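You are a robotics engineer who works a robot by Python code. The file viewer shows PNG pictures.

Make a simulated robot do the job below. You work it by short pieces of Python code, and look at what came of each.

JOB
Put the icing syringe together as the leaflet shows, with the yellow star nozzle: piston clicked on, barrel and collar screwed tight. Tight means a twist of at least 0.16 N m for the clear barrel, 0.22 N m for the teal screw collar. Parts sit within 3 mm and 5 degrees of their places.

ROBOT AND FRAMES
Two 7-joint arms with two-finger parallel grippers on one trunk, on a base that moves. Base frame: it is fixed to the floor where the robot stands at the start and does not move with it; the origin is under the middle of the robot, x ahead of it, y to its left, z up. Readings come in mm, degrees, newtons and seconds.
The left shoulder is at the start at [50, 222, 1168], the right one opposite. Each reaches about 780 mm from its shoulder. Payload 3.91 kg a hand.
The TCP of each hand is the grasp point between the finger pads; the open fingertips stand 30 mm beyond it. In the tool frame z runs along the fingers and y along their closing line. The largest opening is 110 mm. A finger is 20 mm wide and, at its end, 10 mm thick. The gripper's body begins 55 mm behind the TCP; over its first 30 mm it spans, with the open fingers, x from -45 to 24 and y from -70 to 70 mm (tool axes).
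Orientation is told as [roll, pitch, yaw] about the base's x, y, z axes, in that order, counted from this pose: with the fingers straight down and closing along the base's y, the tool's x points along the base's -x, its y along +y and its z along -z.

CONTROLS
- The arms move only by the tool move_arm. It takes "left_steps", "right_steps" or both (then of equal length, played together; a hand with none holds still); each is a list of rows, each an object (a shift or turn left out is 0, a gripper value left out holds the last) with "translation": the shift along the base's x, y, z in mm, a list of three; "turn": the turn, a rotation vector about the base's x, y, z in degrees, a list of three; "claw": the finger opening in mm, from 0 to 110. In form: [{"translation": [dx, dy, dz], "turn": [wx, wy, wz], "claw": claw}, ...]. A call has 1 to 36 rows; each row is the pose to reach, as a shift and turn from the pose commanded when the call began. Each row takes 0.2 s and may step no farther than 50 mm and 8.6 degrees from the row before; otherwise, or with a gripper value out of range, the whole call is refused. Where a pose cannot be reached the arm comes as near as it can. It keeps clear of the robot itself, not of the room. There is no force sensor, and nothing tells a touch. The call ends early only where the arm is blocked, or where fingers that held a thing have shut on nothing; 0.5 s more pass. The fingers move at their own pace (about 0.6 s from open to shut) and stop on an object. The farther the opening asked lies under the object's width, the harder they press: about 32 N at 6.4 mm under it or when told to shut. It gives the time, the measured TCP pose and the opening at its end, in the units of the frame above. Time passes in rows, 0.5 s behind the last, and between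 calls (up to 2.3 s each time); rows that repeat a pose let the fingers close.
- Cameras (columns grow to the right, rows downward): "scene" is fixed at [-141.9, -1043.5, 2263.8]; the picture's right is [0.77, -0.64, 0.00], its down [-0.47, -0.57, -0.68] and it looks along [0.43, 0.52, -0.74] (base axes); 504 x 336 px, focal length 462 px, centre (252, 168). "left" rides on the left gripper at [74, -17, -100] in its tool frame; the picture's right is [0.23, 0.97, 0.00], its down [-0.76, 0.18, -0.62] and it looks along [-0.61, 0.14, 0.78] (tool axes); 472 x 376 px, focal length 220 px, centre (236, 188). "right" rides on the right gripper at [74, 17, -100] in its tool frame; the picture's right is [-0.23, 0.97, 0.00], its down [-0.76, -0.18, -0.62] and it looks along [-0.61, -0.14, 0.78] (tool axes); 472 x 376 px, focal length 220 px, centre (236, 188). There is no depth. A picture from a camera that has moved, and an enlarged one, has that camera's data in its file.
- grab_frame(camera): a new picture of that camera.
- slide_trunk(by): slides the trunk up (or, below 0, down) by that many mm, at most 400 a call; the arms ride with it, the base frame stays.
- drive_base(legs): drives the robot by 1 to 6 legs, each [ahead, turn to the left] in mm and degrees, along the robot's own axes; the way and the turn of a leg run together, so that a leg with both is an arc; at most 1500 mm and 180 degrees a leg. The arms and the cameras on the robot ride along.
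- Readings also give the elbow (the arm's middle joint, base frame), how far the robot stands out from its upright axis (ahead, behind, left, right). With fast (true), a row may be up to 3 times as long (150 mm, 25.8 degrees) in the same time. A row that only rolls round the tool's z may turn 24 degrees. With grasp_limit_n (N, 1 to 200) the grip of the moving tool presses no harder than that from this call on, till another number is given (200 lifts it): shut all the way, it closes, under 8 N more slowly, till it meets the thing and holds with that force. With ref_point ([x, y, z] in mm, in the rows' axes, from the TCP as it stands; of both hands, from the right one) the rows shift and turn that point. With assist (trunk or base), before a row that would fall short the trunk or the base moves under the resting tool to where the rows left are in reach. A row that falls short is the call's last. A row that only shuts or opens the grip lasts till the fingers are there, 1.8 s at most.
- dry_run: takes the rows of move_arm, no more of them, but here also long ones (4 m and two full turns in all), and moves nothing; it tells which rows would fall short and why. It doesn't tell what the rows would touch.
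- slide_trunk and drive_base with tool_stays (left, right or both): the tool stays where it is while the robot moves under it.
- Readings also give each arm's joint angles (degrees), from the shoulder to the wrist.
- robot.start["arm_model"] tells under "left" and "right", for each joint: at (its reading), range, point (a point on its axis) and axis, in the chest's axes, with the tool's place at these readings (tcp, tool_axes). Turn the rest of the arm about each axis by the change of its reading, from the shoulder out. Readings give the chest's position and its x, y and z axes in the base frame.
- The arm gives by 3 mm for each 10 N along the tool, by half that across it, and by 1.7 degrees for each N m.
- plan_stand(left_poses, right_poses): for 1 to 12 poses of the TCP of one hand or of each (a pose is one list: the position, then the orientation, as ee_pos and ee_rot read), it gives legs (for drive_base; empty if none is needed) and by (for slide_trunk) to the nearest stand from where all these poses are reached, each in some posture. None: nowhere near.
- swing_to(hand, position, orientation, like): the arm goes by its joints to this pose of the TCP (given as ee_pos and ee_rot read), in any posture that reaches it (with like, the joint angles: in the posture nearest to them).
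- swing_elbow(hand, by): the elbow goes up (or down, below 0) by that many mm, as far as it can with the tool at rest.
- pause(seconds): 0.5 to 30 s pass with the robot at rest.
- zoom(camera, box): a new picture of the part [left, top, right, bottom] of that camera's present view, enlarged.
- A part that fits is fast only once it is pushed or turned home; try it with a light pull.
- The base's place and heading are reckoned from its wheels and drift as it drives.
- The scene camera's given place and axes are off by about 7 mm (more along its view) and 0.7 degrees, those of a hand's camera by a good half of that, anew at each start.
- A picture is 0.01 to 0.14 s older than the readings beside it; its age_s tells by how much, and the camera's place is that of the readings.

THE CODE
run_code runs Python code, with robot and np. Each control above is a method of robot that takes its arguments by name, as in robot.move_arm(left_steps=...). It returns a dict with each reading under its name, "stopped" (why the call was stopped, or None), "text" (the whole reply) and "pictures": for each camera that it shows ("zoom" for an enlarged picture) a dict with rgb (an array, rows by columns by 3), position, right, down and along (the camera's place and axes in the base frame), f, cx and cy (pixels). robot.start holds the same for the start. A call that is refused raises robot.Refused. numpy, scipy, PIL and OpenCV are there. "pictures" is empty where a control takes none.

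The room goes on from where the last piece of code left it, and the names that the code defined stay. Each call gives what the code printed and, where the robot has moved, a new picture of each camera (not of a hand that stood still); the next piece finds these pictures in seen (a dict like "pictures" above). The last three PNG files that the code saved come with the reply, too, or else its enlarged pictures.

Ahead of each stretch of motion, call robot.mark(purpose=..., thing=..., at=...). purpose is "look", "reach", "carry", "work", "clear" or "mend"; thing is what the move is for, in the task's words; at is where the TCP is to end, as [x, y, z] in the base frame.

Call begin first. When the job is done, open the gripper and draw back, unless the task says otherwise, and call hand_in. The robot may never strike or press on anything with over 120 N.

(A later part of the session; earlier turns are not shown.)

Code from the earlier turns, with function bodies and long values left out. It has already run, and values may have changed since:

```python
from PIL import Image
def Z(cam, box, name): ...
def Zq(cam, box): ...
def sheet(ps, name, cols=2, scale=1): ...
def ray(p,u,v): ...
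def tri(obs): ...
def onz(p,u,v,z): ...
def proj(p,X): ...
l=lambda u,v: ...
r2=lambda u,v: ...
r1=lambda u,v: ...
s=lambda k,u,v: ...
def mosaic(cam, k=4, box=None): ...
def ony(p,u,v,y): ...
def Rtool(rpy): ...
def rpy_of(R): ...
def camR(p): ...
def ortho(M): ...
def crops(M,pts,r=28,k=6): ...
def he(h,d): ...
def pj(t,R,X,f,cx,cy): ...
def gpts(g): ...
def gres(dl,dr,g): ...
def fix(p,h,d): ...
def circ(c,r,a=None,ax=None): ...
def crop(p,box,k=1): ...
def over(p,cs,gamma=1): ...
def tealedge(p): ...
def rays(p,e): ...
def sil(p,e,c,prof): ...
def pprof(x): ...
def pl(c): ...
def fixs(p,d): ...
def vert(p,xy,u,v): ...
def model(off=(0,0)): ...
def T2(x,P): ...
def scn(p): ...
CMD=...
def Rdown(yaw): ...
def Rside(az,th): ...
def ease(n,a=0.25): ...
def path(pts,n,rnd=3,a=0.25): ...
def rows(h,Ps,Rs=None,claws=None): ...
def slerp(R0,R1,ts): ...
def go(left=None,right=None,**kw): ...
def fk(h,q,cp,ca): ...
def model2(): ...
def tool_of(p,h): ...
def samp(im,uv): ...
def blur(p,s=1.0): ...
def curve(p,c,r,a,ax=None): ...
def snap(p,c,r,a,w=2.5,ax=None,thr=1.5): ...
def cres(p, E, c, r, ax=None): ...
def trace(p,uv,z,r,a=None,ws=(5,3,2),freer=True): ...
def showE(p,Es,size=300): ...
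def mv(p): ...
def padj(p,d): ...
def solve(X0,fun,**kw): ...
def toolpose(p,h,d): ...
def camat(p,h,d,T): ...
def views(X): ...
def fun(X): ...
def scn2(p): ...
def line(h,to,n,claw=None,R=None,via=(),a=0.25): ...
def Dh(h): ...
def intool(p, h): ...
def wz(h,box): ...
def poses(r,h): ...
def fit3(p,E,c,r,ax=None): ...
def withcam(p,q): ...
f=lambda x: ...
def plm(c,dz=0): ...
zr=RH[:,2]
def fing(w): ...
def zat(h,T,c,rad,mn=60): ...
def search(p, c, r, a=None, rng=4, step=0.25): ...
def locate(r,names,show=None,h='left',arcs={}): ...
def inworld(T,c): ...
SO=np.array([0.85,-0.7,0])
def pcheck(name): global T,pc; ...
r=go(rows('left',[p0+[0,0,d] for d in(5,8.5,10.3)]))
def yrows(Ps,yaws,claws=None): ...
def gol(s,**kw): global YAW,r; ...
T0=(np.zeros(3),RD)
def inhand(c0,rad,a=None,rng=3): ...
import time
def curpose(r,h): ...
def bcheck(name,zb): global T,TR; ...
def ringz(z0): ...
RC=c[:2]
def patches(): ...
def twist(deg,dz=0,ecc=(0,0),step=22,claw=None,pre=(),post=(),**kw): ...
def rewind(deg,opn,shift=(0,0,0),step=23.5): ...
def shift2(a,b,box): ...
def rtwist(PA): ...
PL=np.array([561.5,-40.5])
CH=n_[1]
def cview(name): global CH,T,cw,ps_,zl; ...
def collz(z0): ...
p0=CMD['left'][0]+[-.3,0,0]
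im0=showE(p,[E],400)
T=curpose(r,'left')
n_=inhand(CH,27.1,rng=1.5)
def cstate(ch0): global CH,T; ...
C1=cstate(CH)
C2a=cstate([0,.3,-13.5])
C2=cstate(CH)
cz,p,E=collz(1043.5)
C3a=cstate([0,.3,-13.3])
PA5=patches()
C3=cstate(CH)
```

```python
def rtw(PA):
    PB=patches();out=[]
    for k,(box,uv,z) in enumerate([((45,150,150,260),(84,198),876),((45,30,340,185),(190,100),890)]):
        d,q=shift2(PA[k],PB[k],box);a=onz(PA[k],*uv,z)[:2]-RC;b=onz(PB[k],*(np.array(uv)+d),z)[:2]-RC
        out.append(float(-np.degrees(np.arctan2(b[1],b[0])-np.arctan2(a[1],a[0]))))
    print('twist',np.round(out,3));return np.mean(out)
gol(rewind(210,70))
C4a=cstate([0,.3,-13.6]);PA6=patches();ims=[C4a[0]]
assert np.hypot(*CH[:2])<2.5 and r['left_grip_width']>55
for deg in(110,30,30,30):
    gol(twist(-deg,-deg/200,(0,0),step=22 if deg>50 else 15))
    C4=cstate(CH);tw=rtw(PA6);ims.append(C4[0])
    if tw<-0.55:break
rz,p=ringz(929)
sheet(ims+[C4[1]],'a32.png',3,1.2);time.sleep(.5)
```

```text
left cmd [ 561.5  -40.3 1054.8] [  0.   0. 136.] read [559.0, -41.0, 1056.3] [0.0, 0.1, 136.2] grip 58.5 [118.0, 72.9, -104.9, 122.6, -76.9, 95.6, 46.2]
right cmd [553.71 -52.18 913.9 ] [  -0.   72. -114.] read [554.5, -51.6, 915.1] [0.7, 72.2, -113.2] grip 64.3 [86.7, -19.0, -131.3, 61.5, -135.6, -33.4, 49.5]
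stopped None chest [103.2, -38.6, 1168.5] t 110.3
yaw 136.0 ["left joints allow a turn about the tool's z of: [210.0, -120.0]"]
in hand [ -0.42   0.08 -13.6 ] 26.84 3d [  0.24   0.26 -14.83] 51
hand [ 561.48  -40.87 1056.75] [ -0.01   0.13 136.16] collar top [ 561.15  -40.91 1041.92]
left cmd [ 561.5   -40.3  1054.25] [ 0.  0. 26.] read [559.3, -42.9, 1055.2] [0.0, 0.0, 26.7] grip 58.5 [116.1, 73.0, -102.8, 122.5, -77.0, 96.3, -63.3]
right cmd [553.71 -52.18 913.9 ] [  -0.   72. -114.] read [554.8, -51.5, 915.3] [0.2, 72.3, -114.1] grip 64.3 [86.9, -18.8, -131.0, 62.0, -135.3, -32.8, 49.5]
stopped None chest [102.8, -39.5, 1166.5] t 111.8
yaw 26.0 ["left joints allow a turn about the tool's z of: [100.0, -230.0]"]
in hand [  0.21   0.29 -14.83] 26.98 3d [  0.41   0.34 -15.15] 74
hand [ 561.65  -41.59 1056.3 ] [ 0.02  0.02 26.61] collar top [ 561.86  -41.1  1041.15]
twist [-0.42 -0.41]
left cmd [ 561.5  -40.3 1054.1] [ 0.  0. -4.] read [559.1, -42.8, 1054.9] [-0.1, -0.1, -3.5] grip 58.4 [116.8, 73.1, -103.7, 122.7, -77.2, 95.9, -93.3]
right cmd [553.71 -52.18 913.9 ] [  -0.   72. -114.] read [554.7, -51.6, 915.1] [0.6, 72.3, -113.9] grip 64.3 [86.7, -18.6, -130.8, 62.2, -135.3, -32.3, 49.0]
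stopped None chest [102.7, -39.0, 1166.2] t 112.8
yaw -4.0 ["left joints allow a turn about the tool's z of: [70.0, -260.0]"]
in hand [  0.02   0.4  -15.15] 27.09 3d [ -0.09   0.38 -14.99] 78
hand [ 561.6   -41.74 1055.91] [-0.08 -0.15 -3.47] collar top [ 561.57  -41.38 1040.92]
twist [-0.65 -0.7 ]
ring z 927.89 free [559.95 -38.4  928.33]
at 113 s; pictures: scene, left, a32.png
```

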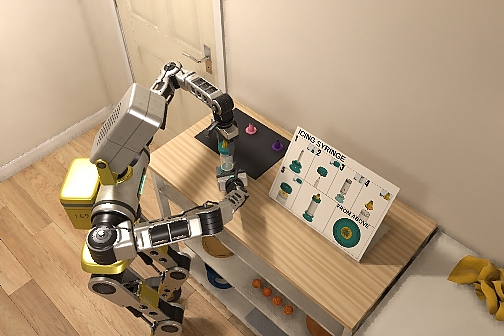

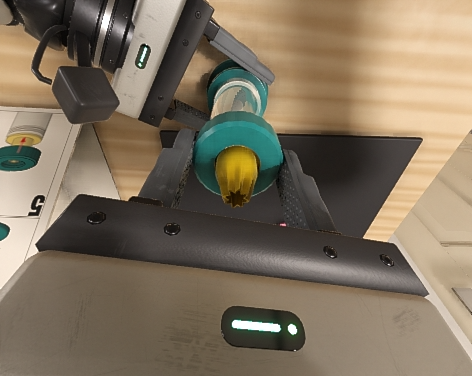

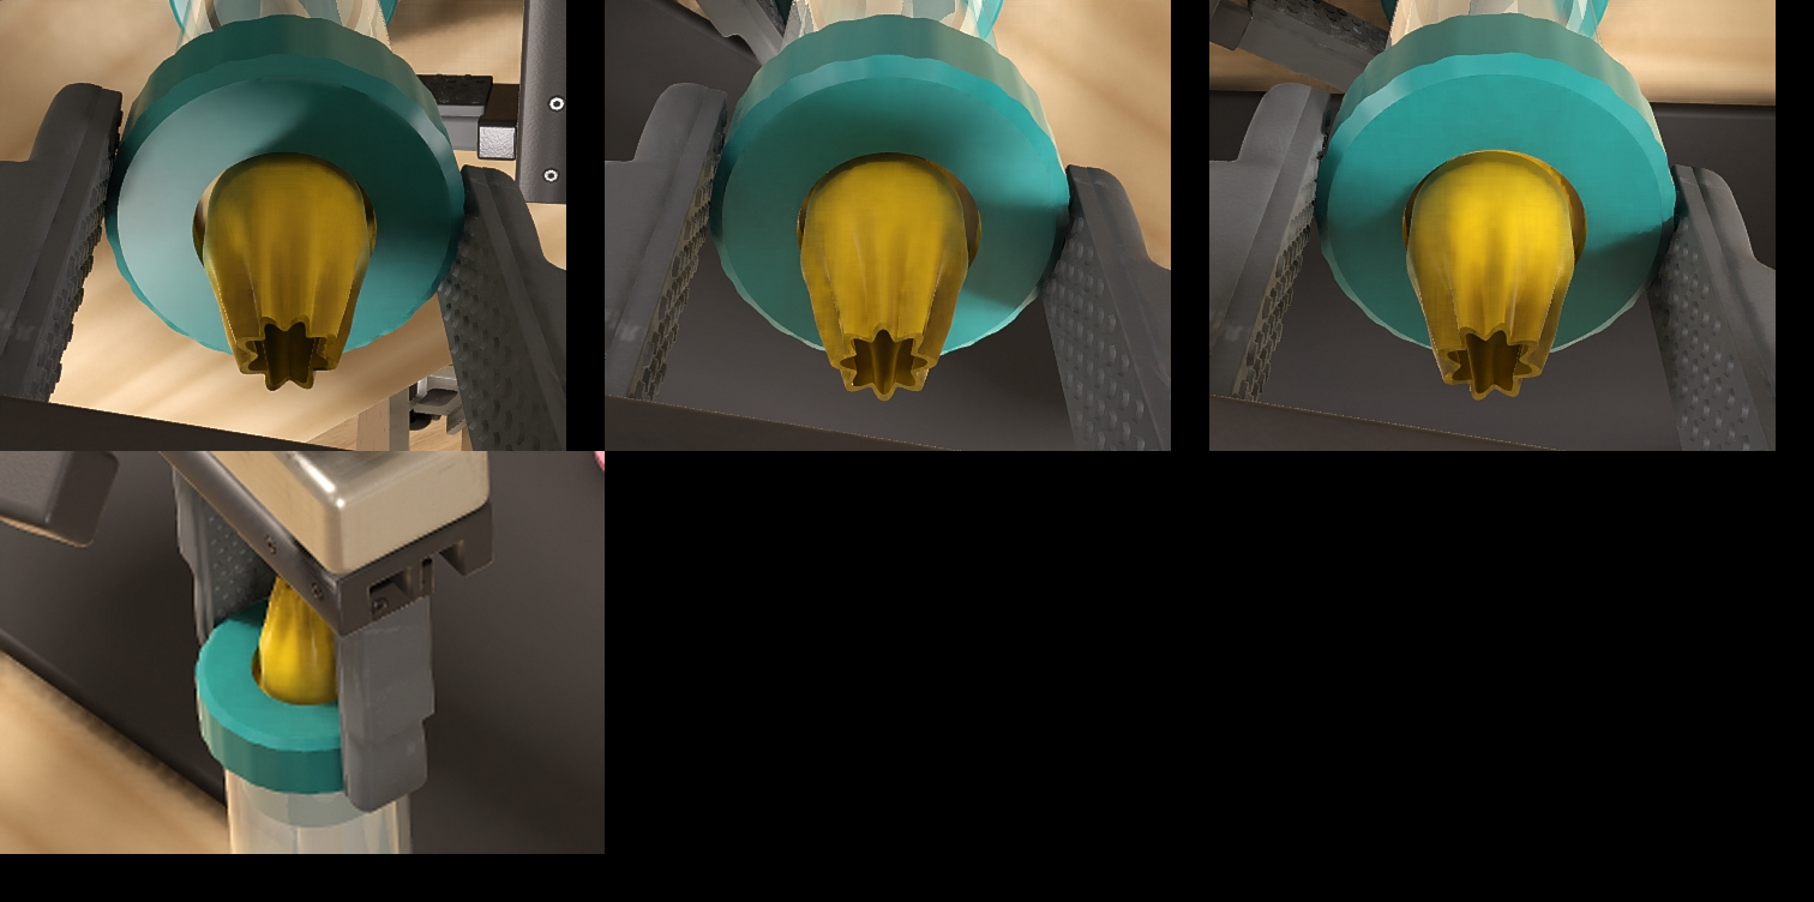

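```python
pl0=CMD['left'][0].copy();pr0=CMD['right'][0].copy();n=9
endL=pl0+[20,70,120];endR=pr0-105*zr+[0,0,35]
Lr=rows('left',[pl0+[0,0,1.5]]*2,None,85)+rows('left',path([pl0+[0,0,1.5],pl0+[0,0,95],endL],n),None,85)
Rr=rows('right',[pr0]*2,None,None)+rows('right',[pr0+[0,0,1]]*2,None,100)+rows('right',path([pr0+[0,0,1],pr0-65*zr,endR],n-2),None,100)
print(robot.dry_run(left_steps=Lr,right_steps=Rr)['text'])
robot.mark(purpose='clear',thing='icing syringe',at=[*map(float,endL)])
r=go(Lr,Rr)
MS9=scn2(mosaic('scene',8,[177,90,303,216]))
cs=[circ(SO+[*PL,1072.5],7),circ(SO+[*PL,1041],27.1),circ(SO+[*PL,912.3],32.75)]
Image.fromarray(over(MS9,cs)).save('z1.png')
sheet([crop(zat('scene',None,[*PL,1035],40,42),[0,0,504,336],1.8),crop(Zq('right',[90,0,370,224]),[0,0,472,376],1.8)],'z2.png');time.sleep(.5)
```

```text
every row is in reach
left cmd [ 581.5   29.7 1174.1] [ 0.  0. -4.] read [581.4, 29.1, 1173.6] [-0.1, 0.0, -4.0] grip 85.4 [145.8, 76.8, -112.1, 111.8, -65.6, 115.1, -105.1]
right cmd [ 513.1  -143.41  981.35] [  -0.   72. -114.] read [513.3, -144.1, 980.7] [0.1, 71.8, -113.9] grip 100.5 [100.4, -0.8, -129.7, 82.4, -137.8, -34.9, 50.8]
stopped None chest [103.8, -38.2, 1167.2] t 115.4
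at 115 s; pictures: scene, right, left, z1.png, z2.png
```

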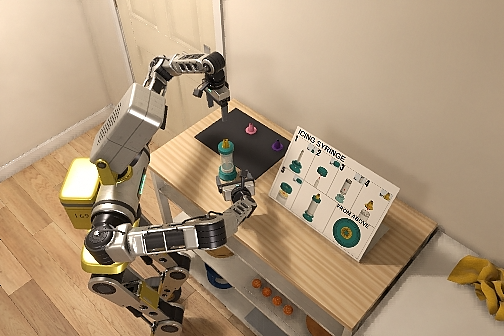

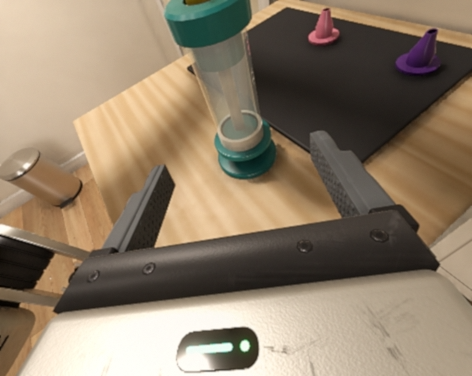

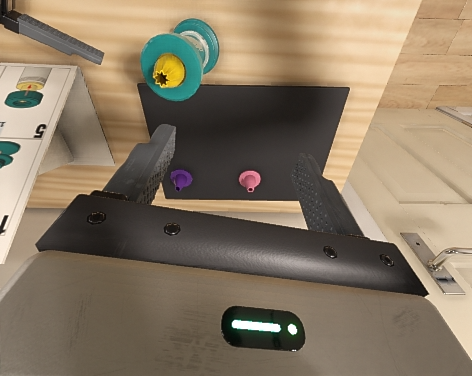

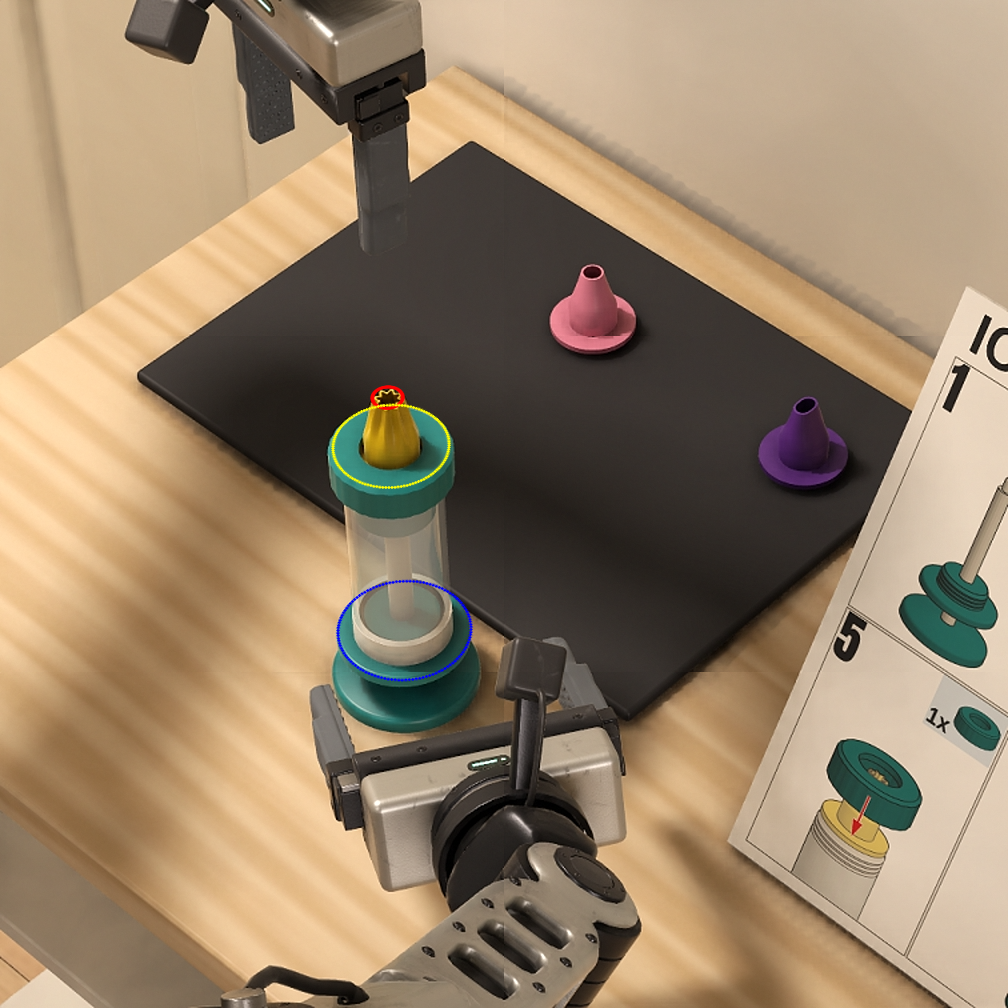

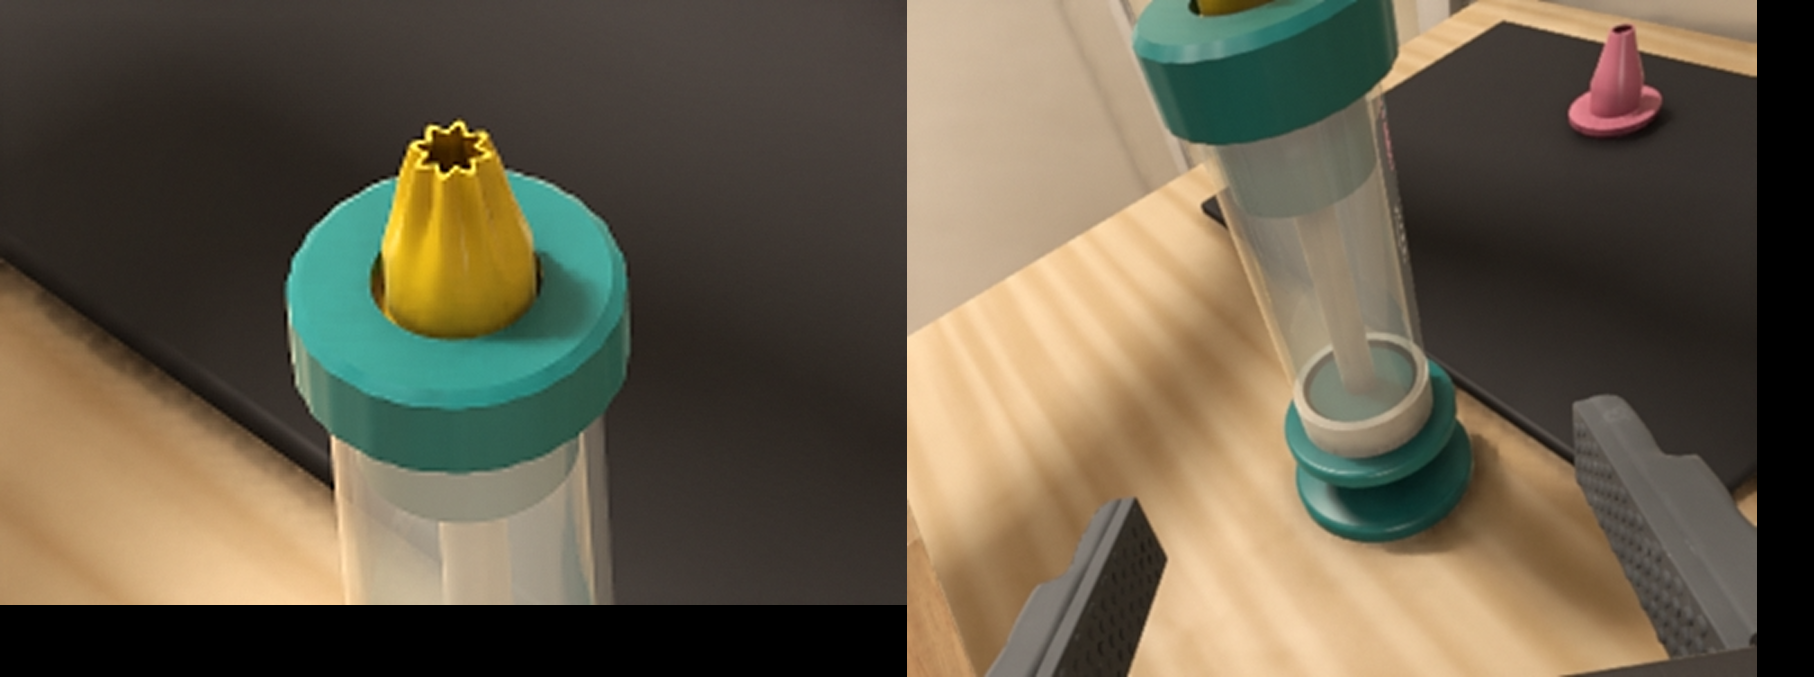

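Request:
hand_in()

```text
Handed in.
```

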